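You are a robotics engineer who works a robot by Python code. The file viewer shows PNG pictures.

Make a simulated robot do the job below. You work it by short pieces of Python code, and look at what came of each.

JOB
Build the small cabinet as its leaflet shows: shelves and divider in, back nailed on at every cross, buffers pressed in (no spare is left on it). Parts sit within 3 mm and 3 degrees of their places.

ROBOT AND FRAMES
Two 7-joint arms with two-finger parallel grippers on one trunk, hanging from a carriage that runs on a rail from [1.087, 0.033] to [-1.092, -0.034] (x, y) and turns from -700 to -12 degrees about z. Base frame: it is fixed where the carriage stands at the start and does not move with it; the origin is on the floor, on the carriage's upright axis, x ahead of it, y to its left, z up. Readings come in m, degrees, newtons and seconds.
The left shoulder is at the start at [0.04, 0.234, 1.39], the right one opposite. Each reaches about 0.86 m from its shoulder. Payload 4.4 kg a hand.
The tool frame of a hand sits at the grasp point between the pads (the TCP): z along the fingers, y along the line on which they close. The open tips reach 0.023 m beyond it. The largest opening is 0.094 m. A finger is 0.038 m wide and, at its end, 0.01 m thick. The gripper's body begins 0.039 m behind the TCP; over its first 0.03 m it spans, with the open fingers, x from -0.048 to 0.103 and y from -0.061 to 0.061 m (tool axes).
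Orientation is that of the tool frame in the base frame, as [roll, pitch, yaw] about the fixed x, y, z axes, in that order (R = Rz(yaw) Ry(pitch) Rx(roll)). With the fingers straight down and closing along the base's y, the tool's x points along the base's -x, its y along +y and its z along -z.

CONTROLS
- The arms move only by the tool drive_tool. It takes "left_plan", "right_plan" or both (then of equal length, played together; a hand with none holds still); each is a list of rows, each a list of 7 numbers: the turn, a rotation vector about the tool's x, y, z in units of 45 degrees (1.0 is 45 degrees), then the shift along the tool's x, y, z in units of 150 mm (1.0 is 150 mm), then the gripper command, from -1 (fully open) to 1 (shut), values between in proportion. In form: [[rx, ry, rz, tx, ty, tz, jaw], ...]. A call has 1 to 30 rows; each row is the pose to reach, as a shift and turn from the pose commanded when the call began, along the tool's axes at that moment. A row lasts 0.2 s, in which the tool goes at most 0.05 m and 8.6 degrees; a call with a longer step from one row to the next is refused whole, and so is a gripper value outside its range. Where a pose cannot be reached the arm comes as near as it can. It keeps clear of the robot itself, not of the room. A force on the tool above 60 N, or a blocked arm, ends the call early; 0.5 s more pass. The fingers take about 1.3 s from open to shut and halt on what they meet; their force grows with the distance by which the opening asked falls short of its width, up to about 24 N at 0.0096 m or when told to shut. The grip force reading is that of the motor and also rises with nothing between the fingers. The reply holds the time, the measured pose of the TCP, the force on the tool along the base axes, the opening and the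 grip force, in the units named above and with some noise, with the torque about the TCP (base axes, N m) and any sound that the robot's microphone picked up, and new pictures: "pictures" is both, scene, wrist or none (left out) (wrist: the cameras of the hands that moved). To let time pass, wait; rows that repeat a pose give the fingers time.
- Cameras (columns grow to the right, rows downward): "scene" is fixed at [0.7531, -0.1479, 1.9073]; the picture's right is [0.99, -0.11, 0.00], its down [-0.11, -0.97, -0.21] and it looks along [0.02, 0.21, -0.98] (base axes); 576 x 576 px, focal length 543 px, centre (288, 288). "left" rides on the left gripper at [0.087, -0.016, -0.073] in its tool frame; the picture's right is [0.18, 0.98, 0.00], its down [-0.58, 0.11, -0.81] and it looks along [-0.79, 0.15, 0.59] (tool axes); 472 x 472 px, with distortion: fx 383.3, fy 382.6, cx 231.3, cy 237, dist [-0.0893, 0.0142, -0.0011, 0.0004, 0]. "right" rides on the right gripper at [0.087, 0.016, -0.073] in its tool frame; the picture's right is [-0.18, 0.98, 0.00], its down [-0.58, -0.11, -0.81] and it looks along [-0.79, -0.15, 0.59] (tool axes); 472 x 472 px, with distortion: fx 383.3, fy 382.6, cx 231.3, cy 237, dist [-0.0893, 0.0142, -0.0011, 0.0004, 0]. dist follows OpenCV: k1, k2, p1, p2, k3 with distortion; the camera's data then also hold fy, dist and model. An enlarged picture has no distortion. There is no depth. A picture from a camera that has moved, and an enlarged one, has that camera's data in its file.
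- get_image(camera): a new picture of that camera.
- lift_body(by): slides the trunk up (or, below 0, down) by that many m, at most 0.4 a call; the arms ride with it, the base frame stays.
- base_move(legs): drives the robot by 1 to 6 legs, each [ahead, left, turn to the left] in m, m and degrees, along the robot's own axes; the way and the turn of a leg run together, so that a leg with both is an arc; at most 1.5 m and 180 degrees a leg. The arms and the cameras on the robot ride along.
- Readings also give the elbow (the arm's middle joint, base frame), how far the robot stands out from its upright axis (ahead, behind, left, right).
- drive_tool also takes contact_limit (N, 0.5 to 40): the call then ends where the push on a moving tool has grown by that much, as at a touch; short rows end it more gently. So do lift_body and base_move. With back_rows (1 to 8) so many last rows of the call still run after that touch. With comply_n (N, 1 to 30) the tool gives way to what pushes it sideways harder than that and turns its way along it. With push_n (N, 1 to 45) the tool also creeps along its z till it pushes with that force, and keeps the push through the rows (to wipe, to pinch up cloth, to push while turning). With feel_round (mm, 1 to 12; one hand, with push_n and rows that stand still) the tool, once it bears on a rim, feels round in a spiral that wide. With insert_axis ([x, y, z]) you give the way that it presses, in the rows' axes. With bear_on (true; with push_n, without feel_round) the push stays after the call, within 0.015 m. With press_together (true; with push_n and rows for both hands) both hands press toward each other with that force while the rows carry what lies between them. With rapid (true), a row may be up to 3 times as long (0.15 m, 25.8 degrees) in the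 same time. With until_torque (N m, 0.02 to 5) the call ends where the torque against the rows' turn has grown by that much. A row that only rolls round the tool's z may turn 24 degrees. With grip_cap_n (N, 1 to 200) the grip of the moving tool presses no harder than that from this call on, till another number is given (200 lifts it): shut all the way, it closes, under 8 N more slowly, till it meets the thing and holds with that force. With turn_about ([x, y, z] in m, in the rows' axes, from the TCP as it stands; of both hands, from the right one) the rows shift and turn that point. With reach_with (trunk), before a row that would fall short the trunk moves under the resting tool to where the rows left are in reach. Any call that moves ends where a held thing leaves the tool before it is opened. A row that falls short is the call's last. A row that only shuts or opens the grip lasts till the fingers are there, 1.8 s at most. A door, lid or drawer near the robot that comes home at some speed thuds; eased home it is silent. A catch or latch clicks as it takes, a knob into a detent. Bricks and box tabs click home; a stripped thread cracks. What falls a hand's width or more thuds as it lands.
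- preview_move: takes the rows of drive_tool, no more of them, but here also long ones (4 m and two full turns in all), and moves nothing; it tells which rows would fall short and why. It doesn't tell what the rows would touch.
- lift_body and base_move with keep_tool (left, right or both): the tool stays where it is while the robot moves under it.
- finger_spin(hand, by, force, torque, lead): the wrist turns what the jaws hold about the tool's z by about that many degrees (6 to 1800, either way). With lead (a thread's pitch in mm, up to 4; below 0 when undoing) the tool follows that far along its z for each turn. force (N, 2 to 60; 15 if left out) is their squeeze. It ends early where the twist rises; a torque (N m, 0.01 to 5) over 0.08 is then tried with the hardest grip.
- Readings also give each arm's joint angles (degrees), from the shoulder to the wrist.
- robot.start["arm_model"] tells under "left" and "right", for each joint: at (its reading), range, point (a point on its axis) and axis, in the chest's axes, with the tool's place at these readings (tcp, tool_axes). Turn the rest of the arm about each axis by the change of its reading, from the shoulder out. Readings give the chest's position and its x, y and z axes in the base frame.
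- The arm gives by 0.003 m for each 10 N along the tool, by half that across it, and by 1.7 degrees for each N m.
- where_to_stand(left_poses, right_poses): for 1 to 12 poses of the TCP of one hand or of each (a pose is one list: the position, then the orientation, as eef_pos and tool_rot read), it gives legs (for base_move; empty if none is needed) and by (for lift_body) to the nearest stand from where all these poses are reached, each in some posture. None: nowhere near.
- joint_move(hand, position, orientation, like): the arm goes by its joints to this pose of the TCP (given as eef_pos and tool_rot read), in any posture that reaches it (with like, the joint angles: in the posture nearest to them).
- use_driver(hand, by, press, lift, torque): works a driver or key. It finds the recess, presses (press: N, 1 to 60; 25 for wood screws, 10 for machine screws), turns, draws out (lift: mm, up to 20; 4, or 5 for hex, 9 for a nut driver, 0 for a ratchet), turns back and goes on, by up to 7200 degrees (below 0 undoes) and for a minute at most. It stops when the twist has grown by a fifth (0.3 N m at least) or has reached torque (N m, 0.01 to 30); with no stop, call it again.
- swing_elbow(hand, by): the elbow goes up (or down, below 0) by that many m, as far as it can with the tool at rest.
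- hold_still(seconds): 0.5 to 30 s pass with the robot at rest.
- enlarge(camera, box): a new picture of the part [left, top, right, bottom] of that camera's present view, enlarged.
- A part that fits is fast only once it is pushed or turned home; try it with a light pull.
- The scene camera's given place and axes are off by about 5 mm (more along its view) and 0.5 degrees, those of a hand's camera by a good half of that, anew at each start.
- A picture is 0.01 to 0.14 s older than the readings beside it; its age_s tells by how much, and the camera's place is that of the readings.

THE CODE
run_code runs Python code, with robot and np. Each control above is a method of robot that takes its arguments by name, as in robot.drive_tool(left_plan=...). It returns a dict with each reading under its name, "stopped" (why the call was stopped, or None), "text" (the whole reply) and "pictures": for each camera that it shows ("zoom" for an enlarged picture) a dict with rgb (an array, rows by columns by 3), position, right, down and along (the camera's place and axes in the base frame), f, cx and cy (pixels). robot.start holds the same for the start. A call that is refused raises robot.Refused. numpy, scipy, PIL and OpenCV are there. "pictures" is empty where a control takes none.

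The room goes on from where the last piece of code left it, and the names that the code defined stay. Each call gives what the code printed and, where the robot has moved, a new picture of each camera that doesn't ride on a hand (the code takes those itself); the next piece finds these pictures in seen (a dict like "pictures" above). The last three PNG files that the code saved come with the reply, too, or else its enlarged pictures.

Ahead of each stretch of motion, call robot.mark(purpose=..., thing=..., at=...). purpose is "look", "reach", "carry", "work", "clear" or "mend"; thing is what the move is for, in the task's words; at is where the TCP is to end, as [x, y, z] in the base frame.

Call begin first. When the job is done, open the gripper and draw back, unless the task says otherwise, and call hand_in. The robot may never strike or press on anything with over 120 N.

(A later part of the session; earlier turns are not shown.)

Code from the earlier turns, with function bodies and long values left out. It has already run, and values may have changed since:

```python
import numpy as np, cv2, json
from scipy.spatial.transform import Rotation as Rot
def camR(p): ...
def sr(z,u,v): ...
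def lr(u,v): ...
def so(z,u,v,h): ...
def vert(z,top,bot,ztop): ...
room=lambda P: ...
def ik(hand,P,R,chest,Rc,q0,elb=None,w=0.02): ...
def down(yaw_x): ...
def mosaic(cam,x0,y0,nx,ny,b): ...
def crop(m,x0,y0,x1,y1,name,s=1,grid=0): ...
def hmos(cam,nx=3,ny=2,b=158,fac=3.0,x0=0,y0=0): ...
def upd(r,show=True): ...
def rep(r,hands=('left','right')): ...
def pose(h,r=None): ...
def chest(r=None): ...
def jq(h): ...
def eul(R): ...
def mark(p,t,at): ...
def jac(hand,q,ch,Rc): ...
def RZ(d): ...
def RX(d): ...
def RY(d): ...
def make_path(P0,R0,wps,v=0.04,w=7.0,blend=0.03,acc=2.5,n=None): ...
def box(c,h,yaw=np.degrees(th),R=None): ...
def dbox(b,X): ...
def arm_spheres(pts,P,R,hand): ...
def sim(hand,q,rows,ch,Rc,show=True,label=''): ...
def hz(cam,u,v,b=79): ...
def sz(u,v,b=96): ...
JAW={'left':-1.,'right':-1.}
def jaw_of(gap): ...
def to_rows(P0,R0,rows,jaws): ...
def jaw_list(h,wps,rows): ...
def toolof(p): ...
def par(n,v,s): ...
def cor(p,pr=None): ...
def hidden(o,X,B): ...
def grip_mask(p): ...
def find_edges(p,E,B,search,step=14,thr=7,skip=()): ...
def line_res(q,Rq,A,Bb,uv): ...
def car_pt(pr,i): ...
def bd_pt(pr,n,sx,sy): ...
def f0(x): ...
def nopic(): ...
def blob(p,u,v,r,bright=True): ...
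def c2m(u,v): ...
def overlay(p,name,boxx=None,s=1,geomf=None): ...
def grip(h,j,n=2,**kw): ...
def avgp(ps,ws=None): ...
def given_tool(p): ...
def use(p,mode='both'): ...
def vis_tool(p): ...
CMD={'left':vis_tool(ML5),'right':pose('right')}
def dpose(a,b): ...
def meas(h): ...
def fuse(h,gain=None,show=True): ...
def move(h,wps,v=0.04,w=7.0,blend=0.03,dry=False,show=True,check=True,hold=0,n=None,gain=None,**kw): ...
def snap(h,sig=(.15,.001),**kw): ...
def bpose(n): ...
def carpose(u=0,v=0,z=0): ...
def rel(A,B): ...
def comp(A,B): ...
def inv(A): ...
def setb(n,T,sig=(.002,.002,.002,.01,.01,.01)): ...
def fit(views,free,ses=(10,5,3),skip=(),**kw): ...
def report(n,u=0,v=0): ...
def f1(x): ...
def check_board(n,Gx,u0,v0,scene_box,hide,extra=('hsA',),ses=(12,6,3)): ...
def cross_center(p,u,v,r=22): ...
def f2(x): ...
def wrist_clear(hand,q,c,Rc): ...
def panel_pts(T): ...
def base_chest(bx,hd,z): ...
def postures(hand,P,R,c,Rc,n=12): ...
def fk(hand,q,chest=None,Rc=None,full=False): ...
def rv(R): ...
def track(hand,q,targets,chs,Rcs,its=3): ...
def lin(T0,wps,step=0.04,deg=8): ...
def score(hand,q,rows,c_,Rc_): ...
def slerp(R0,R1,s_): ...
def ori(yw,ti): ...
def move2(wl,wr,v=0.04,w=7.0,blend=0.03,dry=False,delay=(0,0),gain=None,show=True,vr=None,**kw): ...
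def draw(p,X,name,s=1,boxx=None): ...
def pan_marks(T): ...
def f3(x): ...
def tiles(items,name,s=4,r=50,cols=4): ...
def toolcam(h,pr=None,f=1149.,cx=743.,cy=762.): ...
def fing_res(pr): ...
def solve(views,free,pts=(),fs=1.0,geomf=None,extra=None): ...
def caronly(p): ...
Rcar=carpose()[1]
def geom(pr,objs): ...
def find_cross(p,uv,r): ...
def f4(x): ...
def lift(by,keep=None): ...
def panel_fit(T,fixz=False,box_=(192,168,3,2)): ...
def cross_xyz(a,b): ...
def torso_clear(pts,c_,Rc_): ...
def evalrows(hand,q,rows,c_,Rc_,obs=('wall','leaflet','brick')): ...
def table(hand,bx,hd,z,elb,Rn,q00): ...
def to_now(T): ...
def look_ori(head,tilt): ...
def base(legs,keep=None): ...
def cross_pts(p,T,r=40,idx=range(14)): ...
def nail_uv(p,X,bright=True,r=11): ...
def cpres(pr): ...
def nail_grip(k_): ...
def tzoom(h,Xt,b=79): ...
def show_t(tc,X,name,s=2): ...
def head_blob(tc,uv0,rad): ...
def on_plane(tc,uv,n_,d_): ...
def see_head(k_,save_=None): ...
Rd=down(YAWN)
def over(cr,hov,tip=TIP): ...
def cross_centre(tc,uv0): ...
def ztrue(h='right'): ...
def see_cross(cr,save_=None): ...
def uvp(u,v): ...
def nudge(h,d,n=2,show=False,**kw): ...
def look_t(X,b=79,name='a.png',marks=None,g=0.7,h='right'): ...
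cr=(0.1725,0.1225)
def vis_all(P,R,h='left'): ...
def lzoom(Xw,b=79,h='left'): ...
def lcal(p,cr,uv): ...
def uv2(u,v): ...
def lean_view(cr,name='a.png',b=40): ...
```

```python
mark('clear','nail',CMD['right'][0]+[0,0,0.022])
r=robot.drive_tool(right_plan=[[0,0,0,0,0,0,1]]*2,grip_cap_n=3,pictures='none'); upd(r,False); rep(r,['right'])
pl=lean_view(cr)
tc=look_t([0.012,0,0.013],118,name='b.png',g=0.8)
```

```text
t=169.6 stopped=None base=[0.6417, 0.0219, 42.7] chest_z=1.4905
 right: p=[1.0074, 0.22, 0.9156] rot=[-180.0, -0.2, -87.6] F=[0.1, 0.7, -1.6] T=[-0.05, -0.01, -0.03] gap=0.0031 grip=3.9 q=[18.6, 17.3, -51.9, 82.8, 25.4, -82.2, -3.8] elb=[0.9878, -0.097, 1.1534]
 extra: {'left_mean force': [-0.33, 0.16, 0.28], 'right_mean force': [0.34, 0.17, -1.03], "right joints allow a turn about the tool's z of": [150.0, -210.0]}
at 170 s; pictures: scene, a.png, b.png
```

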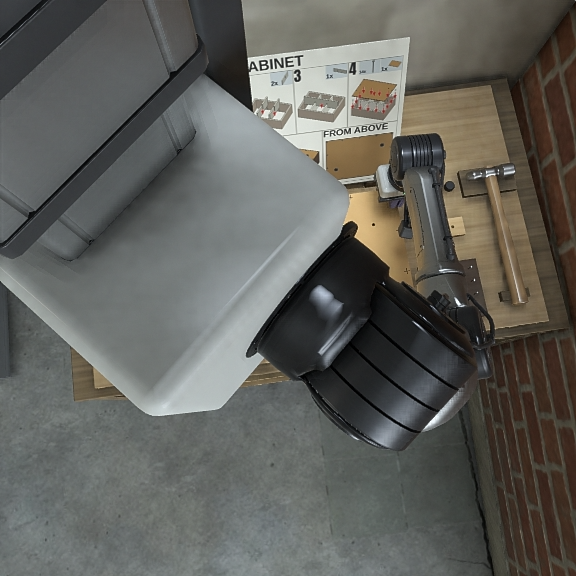

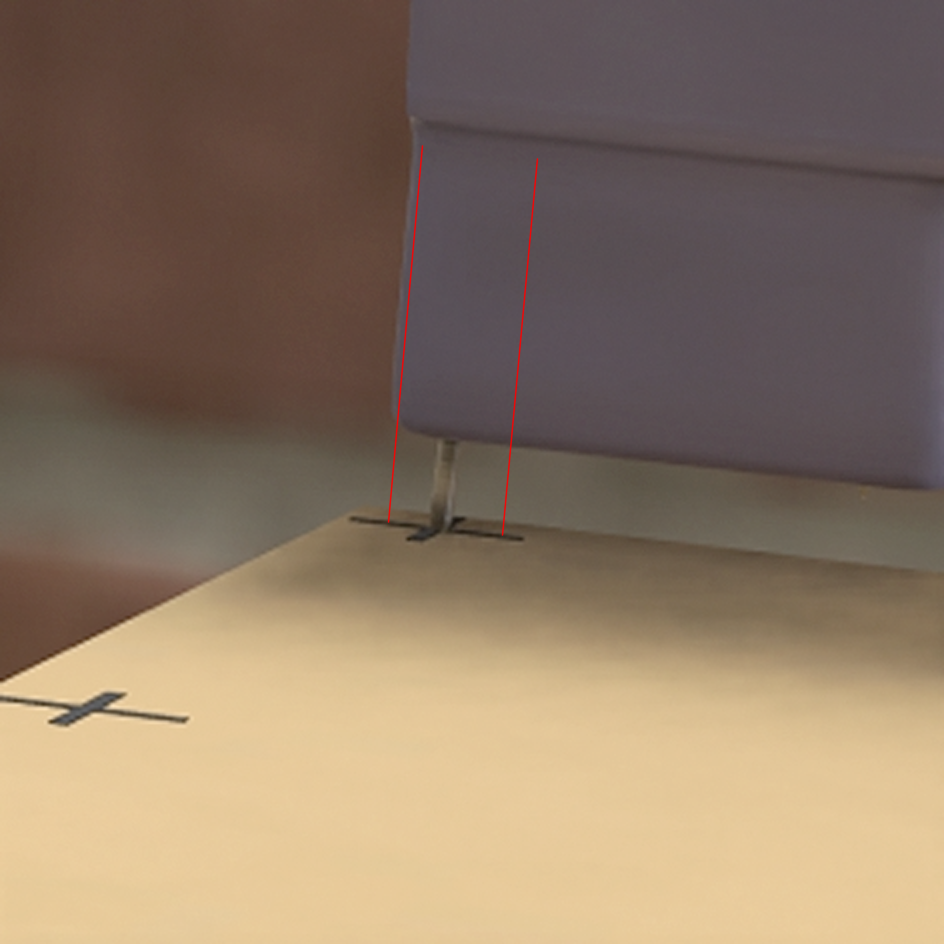

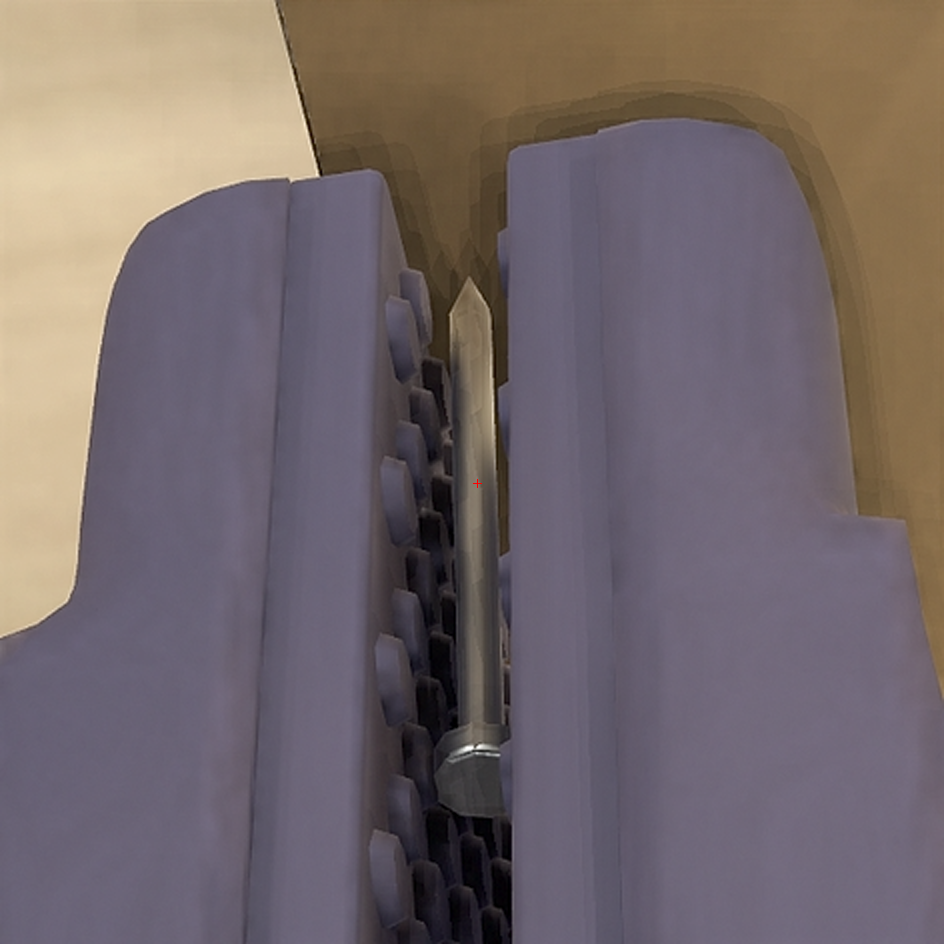

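```python
r=nudge('right',[0,-0.7,-5],n=4,hold=2,show=True)
pl=lean_view(cr)
```

```text
t=170.9 stopped=None base=[0.6417, 0.0219, 42.7] chest_z=1.4905
 right: p=[1.0083, 0.2184, 0.9196] rot=[179.9, -0.2, -87.6] F=[-0.4, 0.1, -0.9] T=[0.0, 0.01, 0.05] gap=0.0032 grip=4.1 q=[18.6, 17.7, -51.7, 83.7, 25.7, -82.9, -3.8] elb=[0.9894, -0.1024, 1.1514]
 extra: {'left_mean force': [-0.21, 0.25, -0.3], 'right_mean force': [-0.28, -0.19, -0.97], "right joints allow a turn about the tool's z of": [150.0, -220.0]}
  vs cmd: tcp [ 1.6 -1.7 -0.6] [-0.17  0.13  0.17] cam [ 1.5 -1.8 -0.1] [-0.11  0.13  0.06] fk [ 2.1 -0.3 -0.2] [-0.18  0.14  0.06]
at 171 s; pictures: scene, a.png
```

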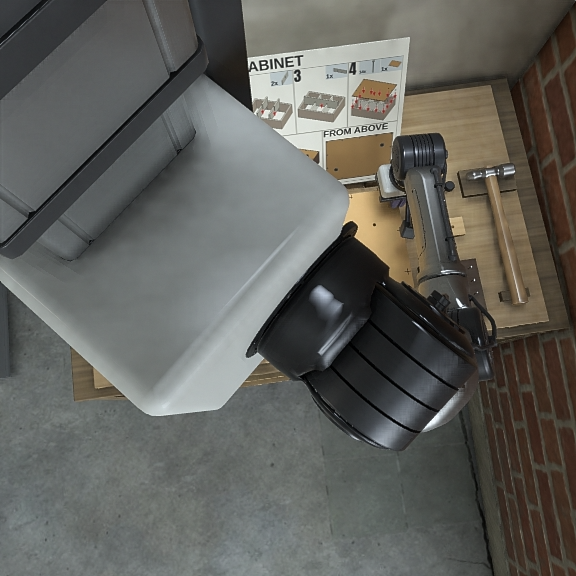

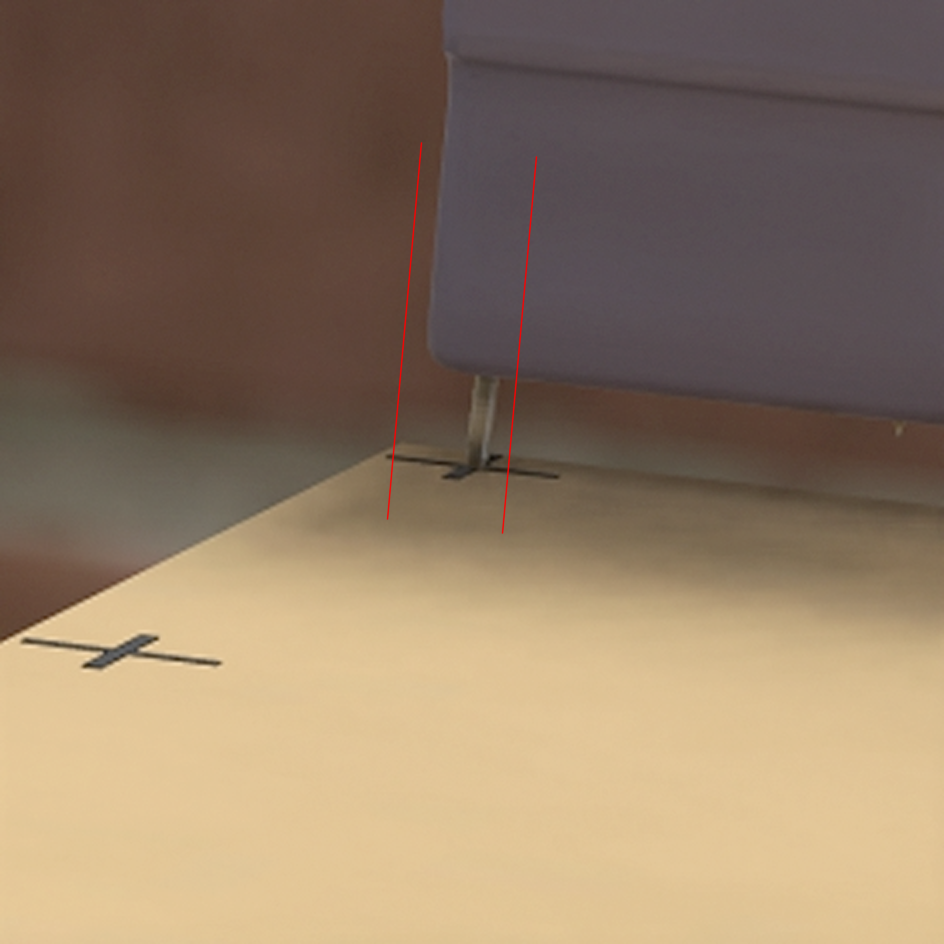

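```python
mark('mend','back',CMD['right'][0]-[0,0,0.005])
r=nudge('right',[0,0.7,3.6],n=3,hold=1,show=True)
pl=lean_view(cr)
```

```text
t=171.8 stopped=None base=[0.6417, 0.0219, 42.7] chest_z=1.4905
 right: p=[1.0088, 0.2199, 0.9166] rot=[-180.0, -0.1, -87.6] F=[0.4, 0.5, -0.1] T=[-0.04, 0.0, 0.0] gap=0.0032 grip=4.3 q=[18.6, 17.4, -51.9, 82.9, 25.5, -82.3, -3.9] elb=[0.9878, -0.0986, 1.1508]
 extra: {"right joints allow a turn about the tool's z of": [150.0, -210.0]}
  vs cmd: tcp [ 2.8 -0.2 -0. ] [-0.07  0.04  0.17] cam [ 1.3 -0.7 -1. ] [-0.06  0.06 -0.04] fk [ 1.8  0.5 -0.4] [-0.18  0.09  0.12]
at 172 s; pictures: scene, a.png
```

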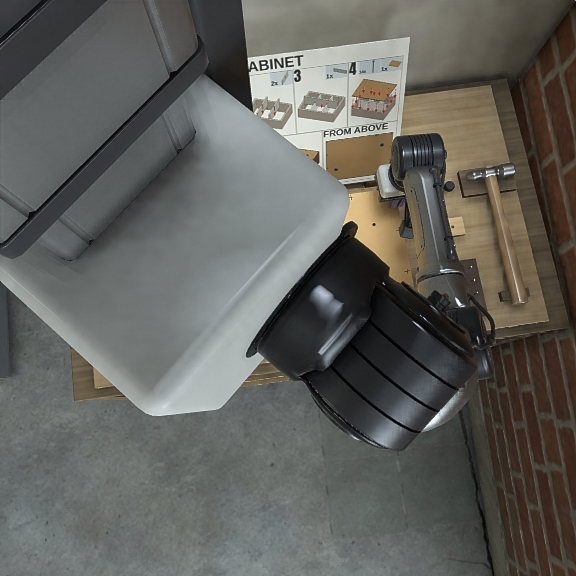

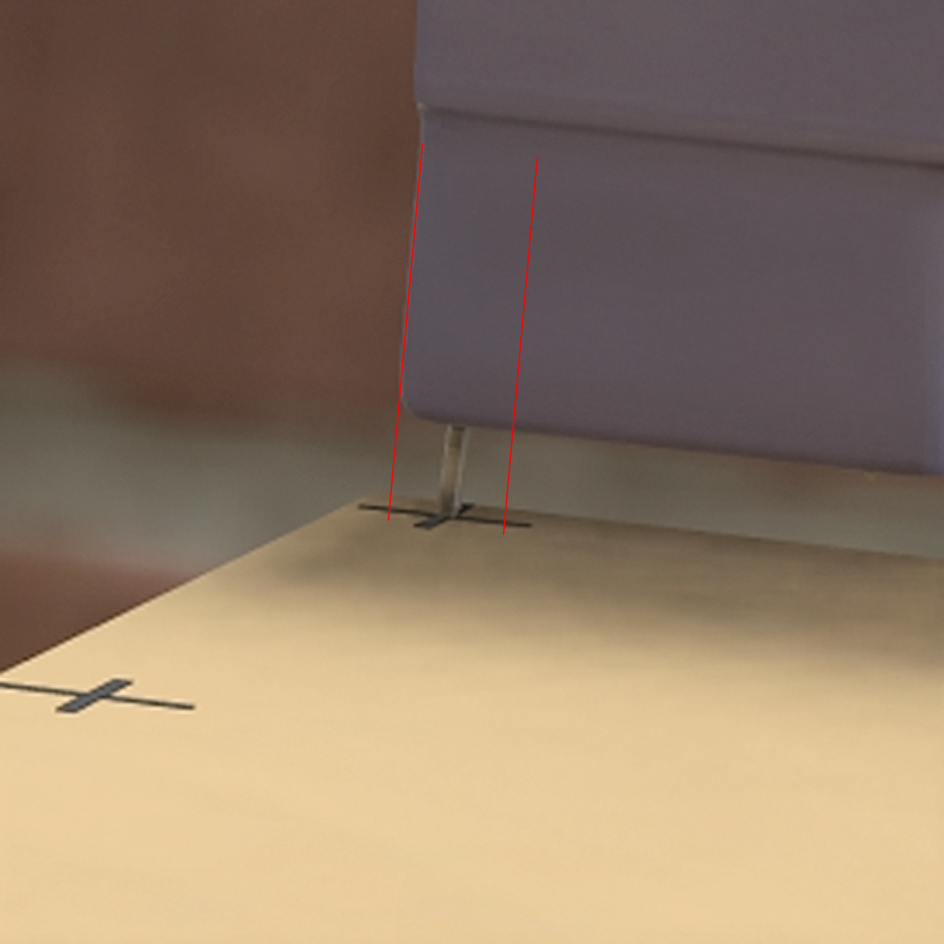

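```python
r=nudge('right',[-0.2,0,0.9],n=2,hold=2,show=True,grip_cap_n=1)
pl=lean_view(cr)
tc=look_t([0.012,0,0.013],118,name='b.png',g=0.8)
```

```text
t=172.8 stopped=None base=[0.6417, 0.0219, 42.7] chest_z=1.4905
 right: p=[1.0074, 0.2199, 0.9156] rot=[-180.0, -0.2, -87.6] F=[0.4, -0.6, -1.3] T=[-0.05, 0.01, -0.02] gap=0.0033 grip=2.7 q=[18.6, 17.3, -51.9, 82.7, 25.4, -82.2, -3.9] elb=[0.9878, -0.0986, 1.1508]
 extra: {'left_mean force': [0.38, 0.05, 0.34], 'right_mean force': [0.67, 0.2, -1.27], "right joints allow a turn about the tool's z of": [150.0, -210.0]}
  vs cmd: tcp [ 1.4 -0.4 -0.1] [-0.17  0.03  0.17] cam [ 1.5 -0.4  0.4] [-0.11  0.   -0.12] fk [ 1.8  0.7 -0.3] [-0.2   0.05  0.08]
at 173 s; pictures: scene, a.png, b.png
```

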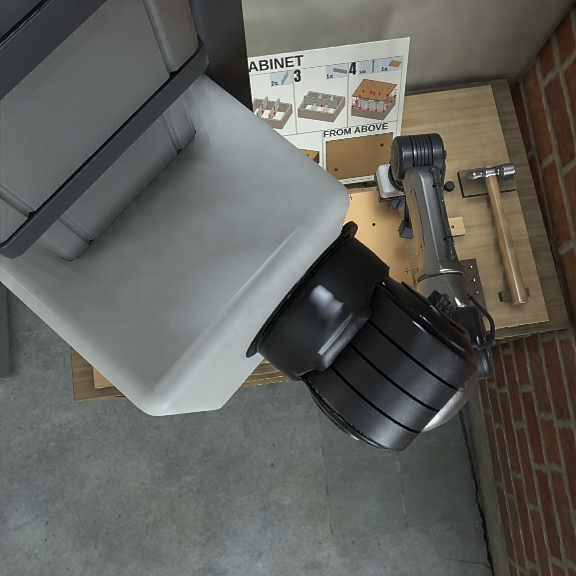

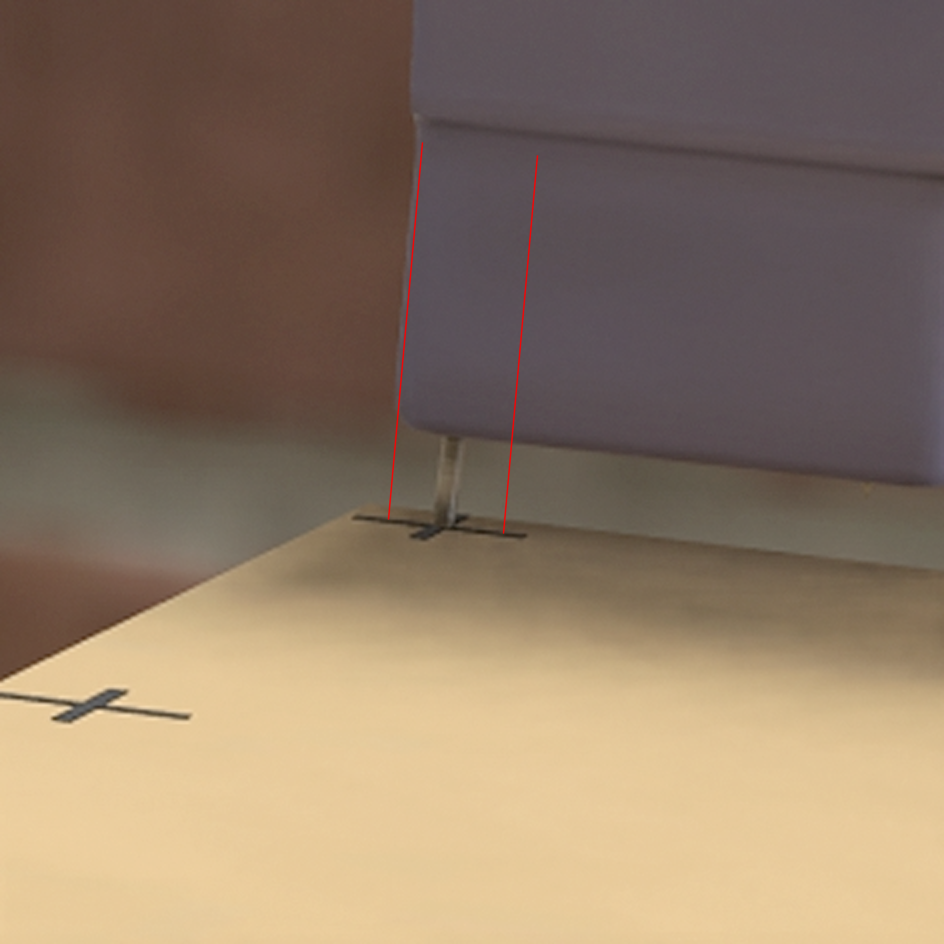

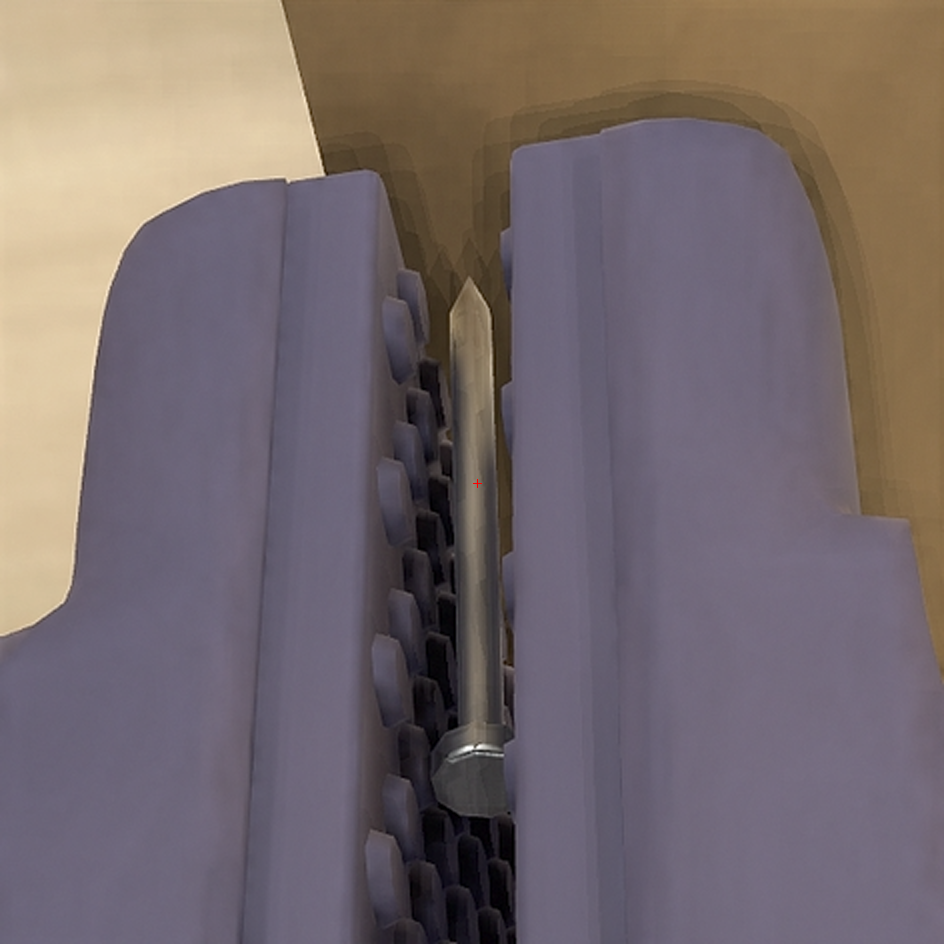

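```python
mark('clear','nail',CMD['right'][0]+[0,0,0.022])
r=nudge('right',[-0.8,0,-2.5],n=2,hold=2,show=True)
pl=lean_view(cr)
```

```text
t=173.7 stopped=None base=[0.6417, 0.0219, 42.7] chest_z=1.4905
 right: p=[1.0082, 0.2202, 0.9182] rot=[-180.0, -0.2, -87.6] F=[0.5, -0.2, -1.1] T=[-0.01, 0.0, 0.03] gap=0.0033 grip=3.1 q=[18.6, 17.3, -51.9, 83.3, 25.4, -82.7, -3.6] elb=[0.9878, -0.0986, 1.1508]
 extra: {'left_mean force': [0.16, 0.07, 0.07], 'right_mean force': [0.34, 0.33, -0.8], "right joints allow a turn about the tool's z of": [150.0, -210.0]}
  vs cmd: tcp [ 2.3 -0.9 -0. ] [-0.17  0.03  0.17] cam [ 0.4 -0.9  1. ] [-0.06  0.05 -0.04] fk [0.3 0.8 0.2] [-0.15  0.08  0.04]
at 174 s; pictures: scene, a.png
```

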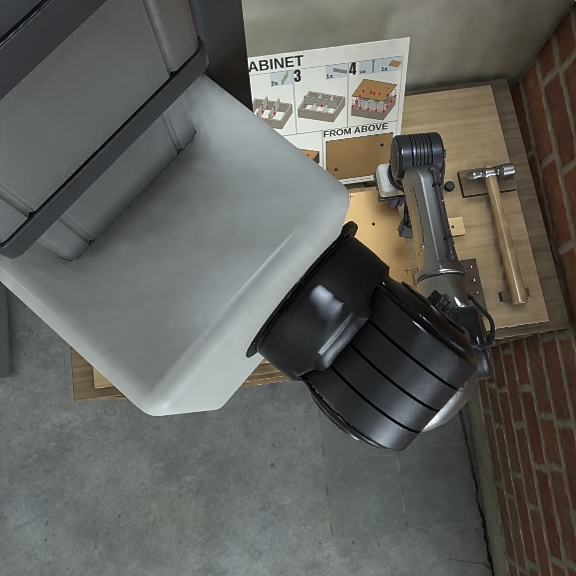

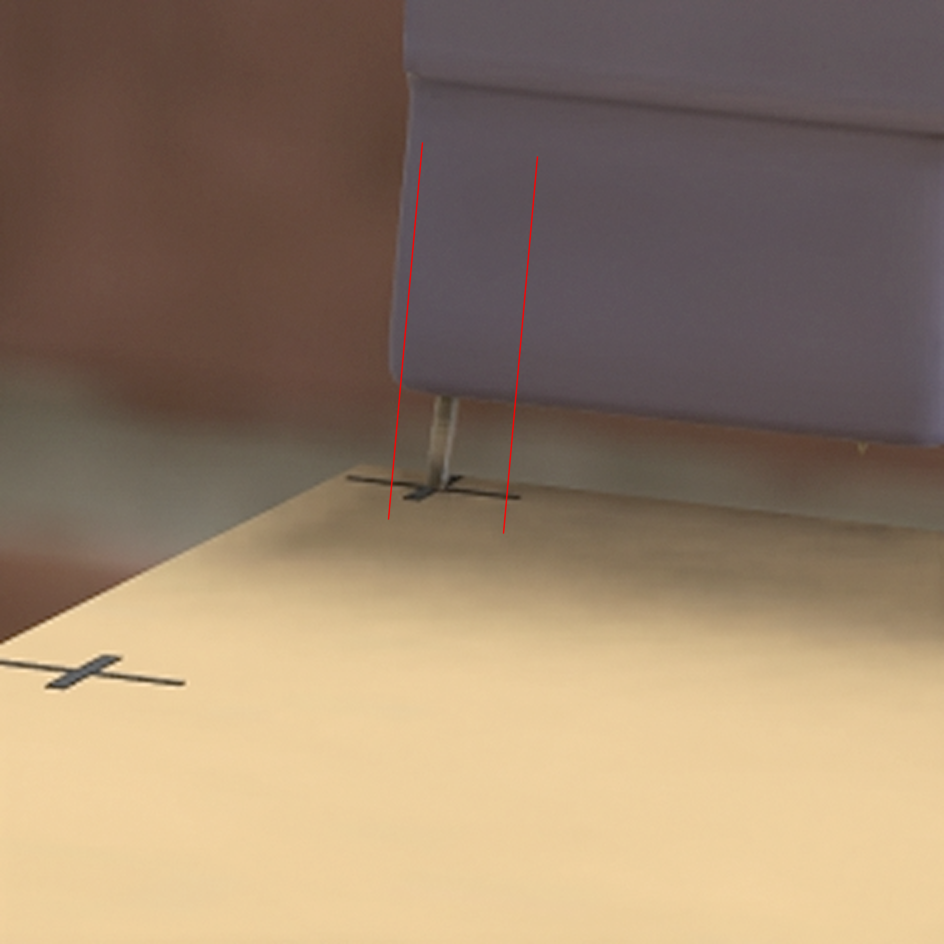

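```python
PL2=np.array([0.77,0.11,0.9185]); RL2=down(178)@RY(-27)
mark('mend','back',PL2-[0,0,0.004])
P,R=CMD['right']
r=move2([(PL2+[-0.03,0,0.015],RL2),(PL2,RL2)],[(P+R@[0.0008,0,0.0027],R)],v=0.035,blend=0.015,pictures='none',gain=0)
P,R=CMD['left']
r=move('left',[(P-[0,0,0.012],R)],n=4,check=False,contact_limit=4,pictures='none')
pl=lean_view(cr,b=60)
```

```text
sim left 10 rows q [-20.  13. -54. 105. -15. -56.  13.] elb [0.387 0.189 1.136] err 0.0 0.0 margin 14.0 j 1 {'carcass': (0.035, 'cam')}
sim right 10 rows q [ 18.  17. -52.  83.  25. -82.  -4.] elb [ 0.985 -0.098  1.15 ] err 0.0 0.0 margin 33.0 j 6 {}
arm to arm 0.177
t=176.3 stopped=None base=[0.6417, 0.0219, 42.7] chest_z=1.4906
 left: p=[0.7717, 0.1077, 0.9178] rot=[-180.0, 26.7, 178.1] F=[0.0, 0.0, 0.0] T=[0.0, 0.0, -0.02] gap=0.0938 grip=0.0 q=[-19.9, 12.7, -54.1, 104.1, -15.0, -56.2, 13.3] elb=[0.3885, 0.1858, 1.1366]
 right: p=[1.0072, 0.2203, 0.9154] rot=[-180.0, -0.1, -87.6] F=[0.1, 0.4, -0.4] T=[0.01, 0.01, -0.01] gap=0.0033 grip=2.6 q=[18.6, 17.3, -51.9, 82.8, 25.4, -82.2, -3.9] elb=[0.9878, -0.0986, 1.1508]
 extra: {"left joints allow a turn about the tool's z of": [280.0, -70.0], "right joints allow a turn about the tool's z of": [150.0, -210.0]}
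  vs cmd: tcp [ 1.7 -2.3 -0.7] [0.01 0.3  0.1 ] cam [ 0.1 -0.6 -1.1] [-0.07  0.15  0.09] fk [ 1.4 -0.2 -1.3] [0.04 0.23 0.11]
  vs cmd: tcp [ 1.2  0.  -0.1] [-0.07  0.04  0.17] cam [ 2.2 -0.7  0.9] [-0.01  0.04 -0.05] fk [1.5 1.  0.5] [-0.11  0.05  0.13]
t=177.4 stopped=stopped in row 3 (left hand): the force on the tool changed by as much as was asked; the commanded pose now lies on the row's line, as far along as the tool got base=[0.6417, 0.0219, 42.7] chest_z=1.4905
 left: p=[0.7697, 0.1083, 0.9149] rot=[-179.9, 26.7, 178.0] F=[-0.4, -0.5, 0.6] T=[-0.01, 0.04, -0.01] gap=0.0938 grip=0.1 q=[-20.0, 12.8, -54.0, 103.7, -14.9, -55.7, 13.3] elb=[0.3885, 0.1858, 1.1366]
 extra: {"left joints allow a turn about the tool's z of": [280.0, -70.0], 'stopped in row 3 (left hand)': "the force on the tool changed by as much as was asked; the commanded pose now lies on the row's line, as far along as the tool got"}
  vs cmd: tcp [-0.3 -1.7  8.4] [-0.08  0.3  -0.05] cam [-0.2 -0.2  7.4] [-0.08  0.28  0.16] fk [-0.3 -0.2  7.8] [-0.05  0.3   0.07]
at 177 s; pictures: scene, a.png
```

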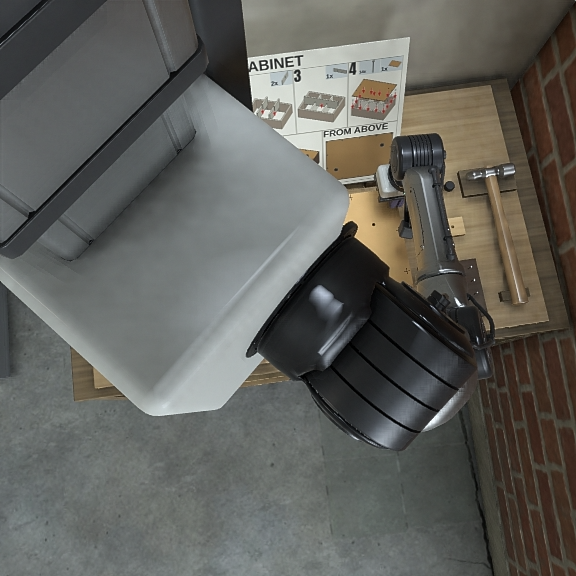

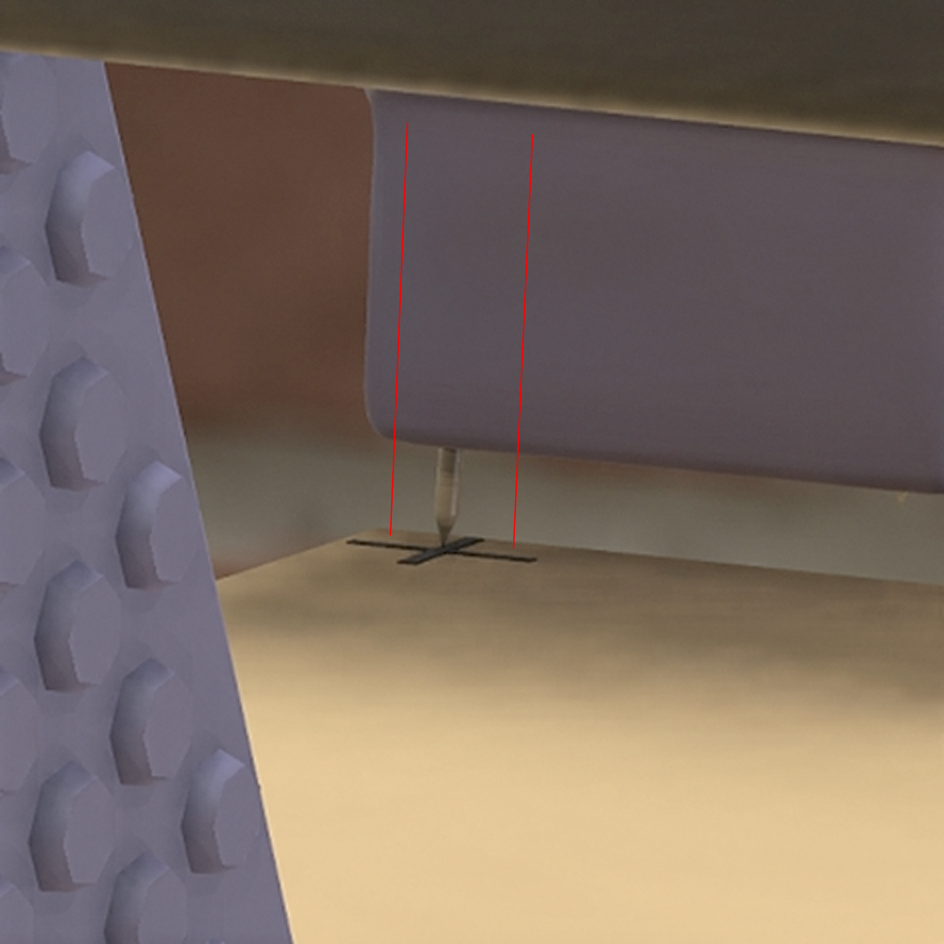

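```python
def left_for(Pr,Rr,xn=-0.0158,gap=0.0012,deep=0.006):
    zl=-Rr[:,1]; xl=Rr[:,2]; Rl=np.stack([xl,np.cross(zl,xl),zl],1)
    return Pr+Rr@[xn,0,0.023+gap]-Rl@[-0.0186,0,0.023-deep],Rl
Rh=Rot.from_rotvec(Rcar[:,1]*np.radians(28)).as_matrix()@Rd; print(Rh[:,2])
Ph=np.array([0.95,0.15,1.025])
for gap in (0.0012,0.004,0.02):
    Pl_,Rl_=left_for(Ph,Rh,gap=gap); print(Pl_,Rl_[:,2])
    Pc,Rc_=CMD['left']; Pr,Rr=CMD['right']
    move2([(Pc+[0,0,0.04],Rc_,jaw_of(0.01)),(Pl_-Rl_[:,2]*0.05,Rl_),(Pl_,Rl_)],[(Pr+[0,0,0.04],Rr),(Ph,Rh)],dry=True)
```

```text
[-0.4692 -0.015  -0.8829]
[0.9144 0.1647 0.9952] [ 0.8825  0.0281 -0.4695]
sim left 10 rows q [-12.   7. -49. 100. -21. -26.  19.] elb [0.45 0.2  1.12] err 0.0 0.0 margin 30.0 j 2 {'carcass': (0.039, 'cam')}
sim right 10 rows q [ 10.  26. -39. 107.  55. -99.  -2.] elb [ 0.987 -0.172  1.154] err 0.0 0.0 margin 16.0 j 6 {}
arm to arm 0.04
every row is in reach
[0.9131 0.1646 0.9927] [ 0.8825  0.0281 -0.4695]
sim left 10 rows q [-12.   7. -49. 100. -21. -26.  20.] elb [0.45  0.199 1.12 ] err 0.0 0.0 margin 30.0 j 2 {'carcass': (0.036, 'cam')}
sim right 10 rows q [ 10.  26. -39. 107.  55. -99.  -2.] elb [ 0.987 -0.172  1.154] err 0.0 0.0 margin 16.0 j 6 {}
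arm to arm 0.042
every row is in reach
[0.9056 0.1644 0.9786] [ 0.8825  0.0281 -0.4695]
sim left 10 rows q [-13.   7. -48.  98. -23. -23.  20.] elb [0.444 0.196 1.121] err 0.0 0.0 margin 30.0 j 2 {'carcass': (0.022, 'cam')}
sim right 10 rows q [ 10.  26. -39. 107.  55. -99.  -2.] elb [ 0.987 -0.172  1.154] err 0.0 0.0 margin 16.0 j 6 {}
arm to arm 0.054
every row is in reach
at 177 s; pictures: scene
```

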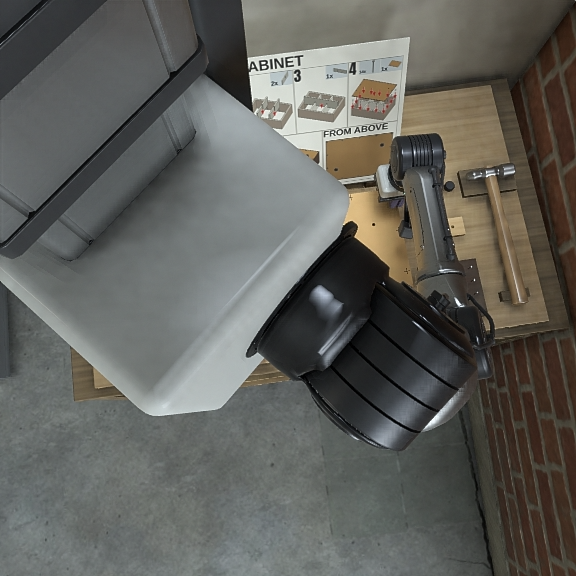

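```python
Ph=np.array([0.95,0.15,1.03])
Pl_,Rl_=left_for(Ph,Rh,gap=0.016)
mark('mend','nail',Pl_)
Pc,Rc_=CMD['left']; Pr,Rr=CMD['right']
robot.drive_tool(right_plan=[[0,0,0,0,0,0,1]],grip_cap_n=10,pictures='none')
r=move2([(Pc+[0,0,0.04],Rc_,jaw_of(0.07)),(Pl_-Rl_[:,2]*0.04,Rl_,jaw_of(0.016)),(Pl_,Rl_)],[(Pr+[0,0,0.04],Rr),(Ph,Rh)],v=0.03,pictures='none',blend=0.02)
Xn=np.array([-0.0186-0.009,0,0.017])
tl=look_t(Xn,160,h='left',g=0.7)
tr=look_t([0.0,0,0.035],236,name='b.png',g=0.8)
```

```text
sim left 11 rows q [-13.   8. -48.  99. -22. -25.  20.] elb [0.445 0.198 1.121] err 0.0 0.0 margin 31.0 j 2 {'carcass': (0.031, 'cam')}
sim right 11 rows q [  10.   26.  -39.  108.   55. -100.   -2.] elb [ 0.987 -0.172  1.154] err 0.0 0.0 margin 15.0 j 6 {}
arm to arm 0.051
t=180.7 stopped=None base=[0.6417, 0.0219, 42.7] chest_z=1.4906
 left: p=[0.9075, 0.1638, 0.986] rot=[179.6, 62.2, -178.7] F=[0.2, -0.2, -0.9] T=[-0.01, 0.01, 0.01] gap=0.0161 grip=0.1 q=[-13.1, 7.2, -47.7, 99.1, -21.1, -23.9, 18.1] elb=[0.4485, 0.1938, 1.1208]
 right: p=[0.9514, 0.1493, 1.031] rot=[152.0, -0.3, -88.3] F=[0.1, 0.7, 0.0] T=[-0.04, -0.04, -0.01] gap=0.0028 grip=8.6 q=[10.5, 25.6, -39.1, 107.5, 55.0, -100.4, -1.3] elb=[0.9889, -0.1704, 1.1525]
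 extra: {"left joints allow a turn about the tool's z of": [300.0, -100.0], "right joints allow a turn about the tool's z of": [180.0, -180.0]}
  vs cmd: tcp [ 0.  -0.7 -1.1] [ 0.19 -0.19 -0.17] cam [ 0.6 -0.8 -0.5] [ 0.09 -0.23 -0.12] fk [ 0.4  0.4 -1. ] [ 0.17 -0.15 -0.12]
  vs cmd: tcp [ 1.4 -0.7  1. ] [-0.3  -0.01 -0.13] cam [ 1.7 -1.1  1.7] [-0.22 -0.11 -0.23] fk [1.6 1.4 1.4] [-0.18 -0.02 -0.14]
at 181 s; pictures: scene, a.png, b.png
```

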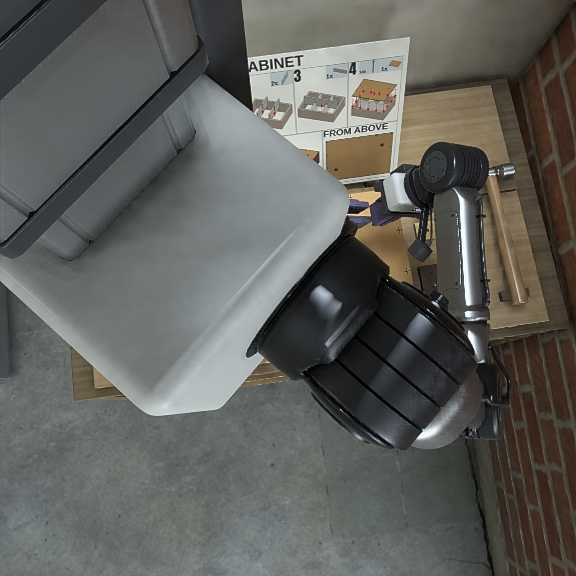

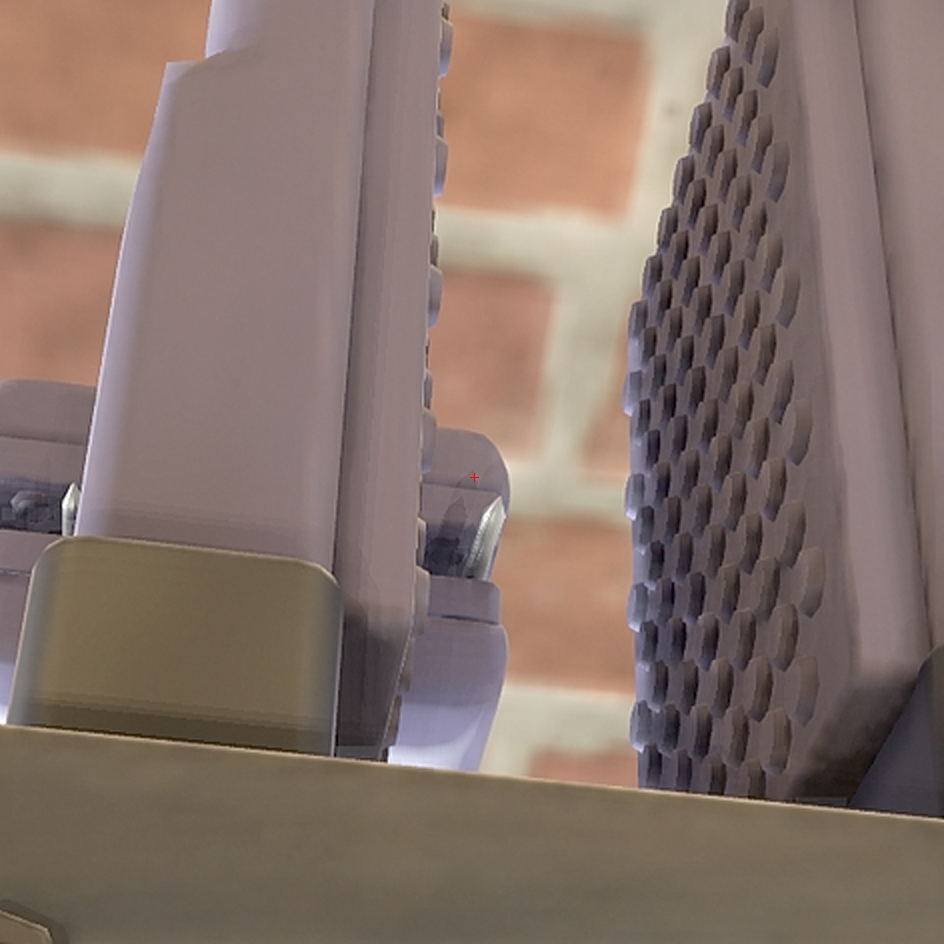

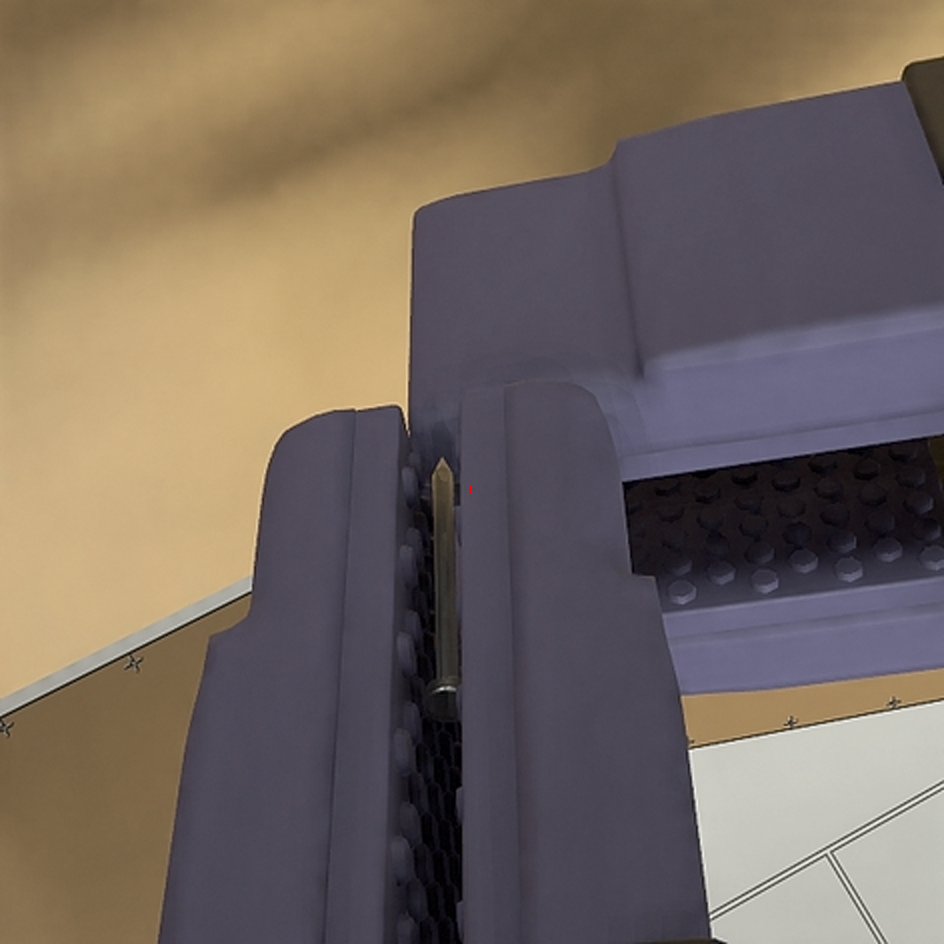

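```python
Pl,Rl=avgp(list(meas('left'))); Pr,Rr=avgp(list(meas('right')))
Xn=Rl.T@(Pr+Rr@[-0.0158,0,0.0301]-Pl); print(Xn*1000)
Xs=on_plane(tl,uv2(499,497),np.array([1.,0,0]),Xn[0]); print(Xs*1000)
d=np.array([Xs[0]-0.0071+0.0186+0.0025,Xs[1],Xs[2]-0.017]); print(d*1000)
r=nudge('left',d*1000,n=4,show=True,contact_limit=2.5)
tl=look_t([-0.0186,0,0.017],79,h='left',g=0.7,marks=[[-0.0186,0,0.017],[-0.0186+0.0046,0,0.017],[-0.0186,0,0.023]])
tr=look_t([0.0,0.01,0.025],160,name='b.png',g=0.8)
```

```text
[-29.957    0.211   17.1929]
[-29.957    2.1133  17.4742]
[-15.957    2.1133   0.4742]
t=182.0 stopped=None base=[0.6417, 0.0219, 42.7] chest_z=1.4906
 left: p=[0.9166, 0.1647, 1.0009] rot=[179.5, 62.1, -178.7] F=[-0.5, 0.9, 0.1] T=[0.01, -0.02, -0.01] gap=0.0161 grip=0.0 q=[-11.7, 7.1, -48.5, 101.1, -19.7, -27.0, 17.4] elb=[0.4505, 0.1967, 1.1202]
 extra: {"left joints allow a turn about the tool's z of": [300.0, -90.0]}
  vs cmd: tcp [ 1.1 -1.7  0.3] [ 0.17  0.01 -0.01] cam [ 1.1 -0.1 -0.1] [ 0.07 -0.06 -0.  ] fk [1.8 1.1 1.2] [ 0.19 -0.04 -0.03]
at 182 s; pictures: scene, a.png, b.png
```

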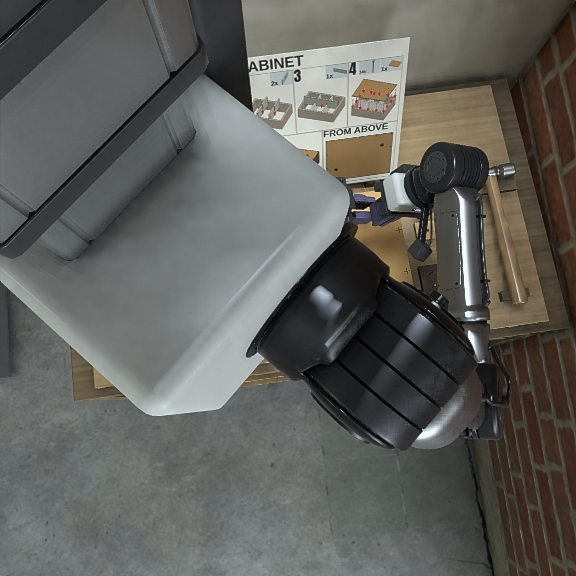

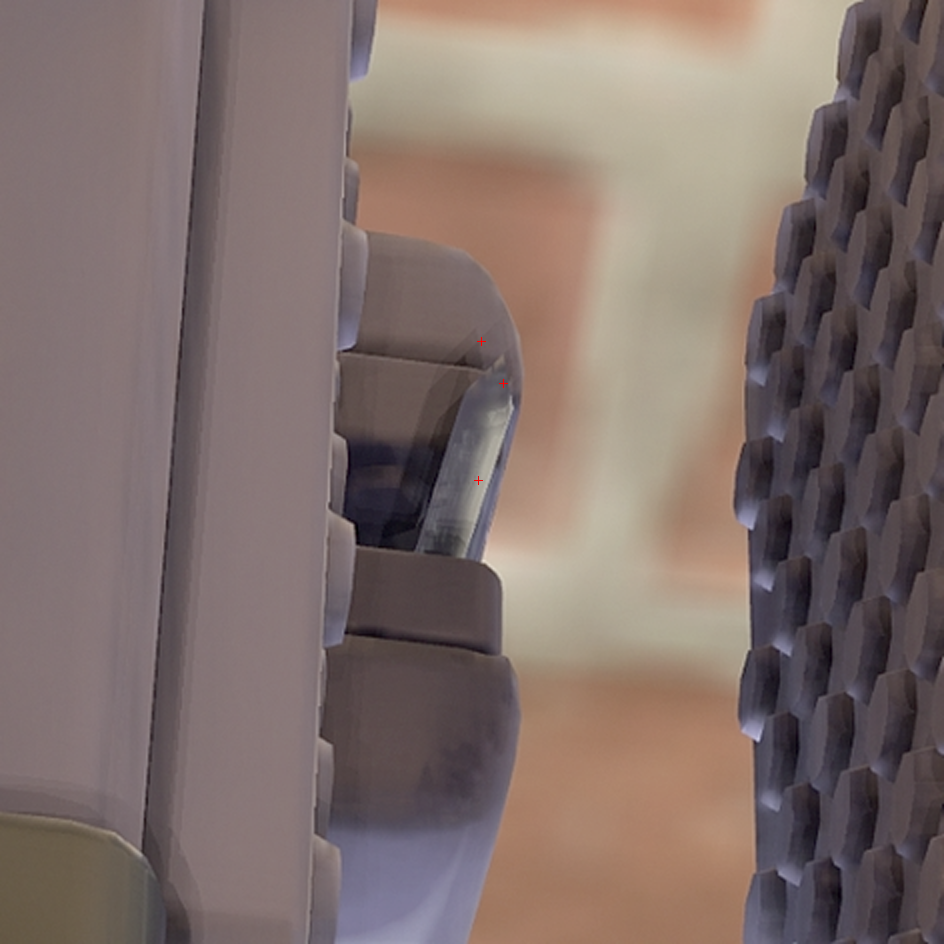

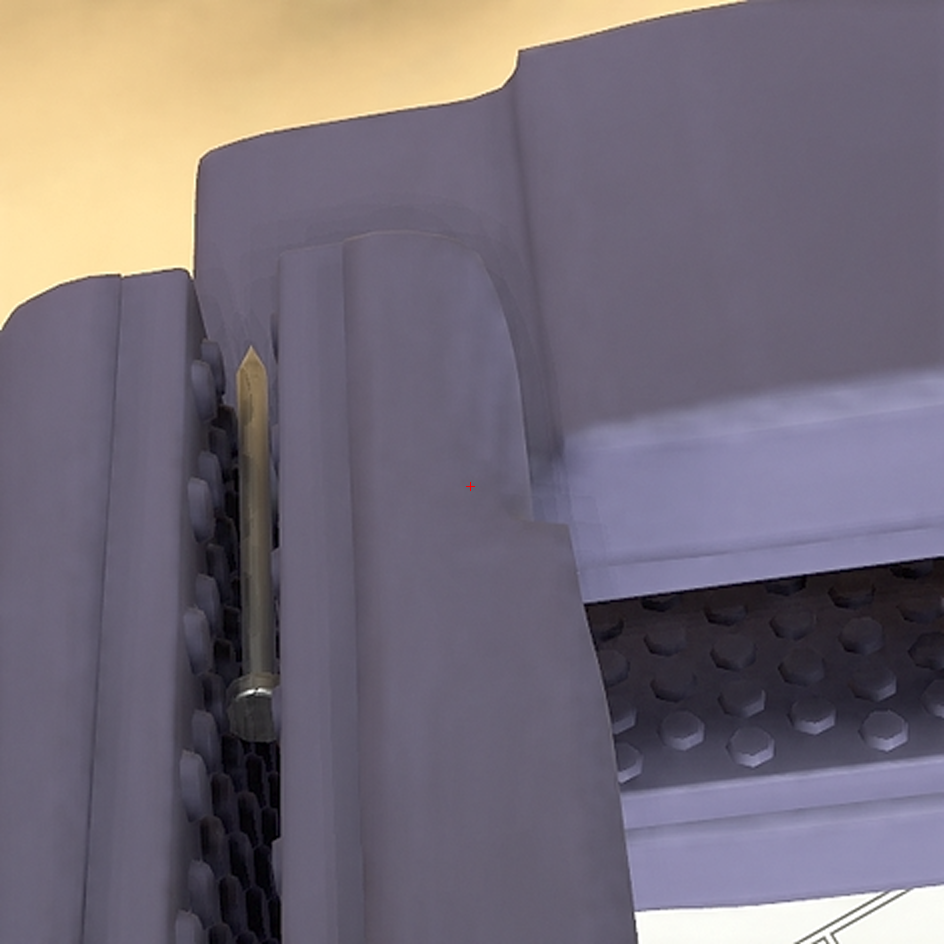

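```python
r=robot.drive_tool(left_plan=[[0,0,0,0,0,0,1.0]]*2,pictures='none'); upd(r,False); JAW['left']=1.0; rep(r)
tr=look_t([0.0,0.01,0.025],160,name='b.png',g=0.8)
```

```text
t=183.0 stopped=None base=[0.6417, 0.0219, 42.7] chest_z=1.4906
 left: p=[0.9166, 0.1644, 1.0008] rot=[179.5, 62.1, -178.8] F=[0.2, -0.3, -0.3] T=[0.02, -0.01, -0.02] gap=0.0007 grip=24.3 q=[-11.7, 7.2, -48.5, 101.1, -19.7, -27.0, 17.4] elb=[0.4523, 0.2001, 1.1211]
 right: p=[0.9514, 0.1496, 1.031] rot=[152.0, -0.2, -88.3] F=[0.0, 0.7, -0.2] T=[0.02, -0.01, 0.0] gap=0.0028 grip=9.2 q=[10.5, 25.6, -39.1, 107.5, 55.0, -100.4, -1.3] elb=[0.9889, -0.1704, 1.1525]
 extra: {'left_mean force': [0.24, -0.4, 0.12], 'right_mean force': [-0.09, 0.53, 0.23], "left joints allow a turn about the tool's z of": [300.0, -90.0]}
at 183 s; pictures: scene, b.png
```

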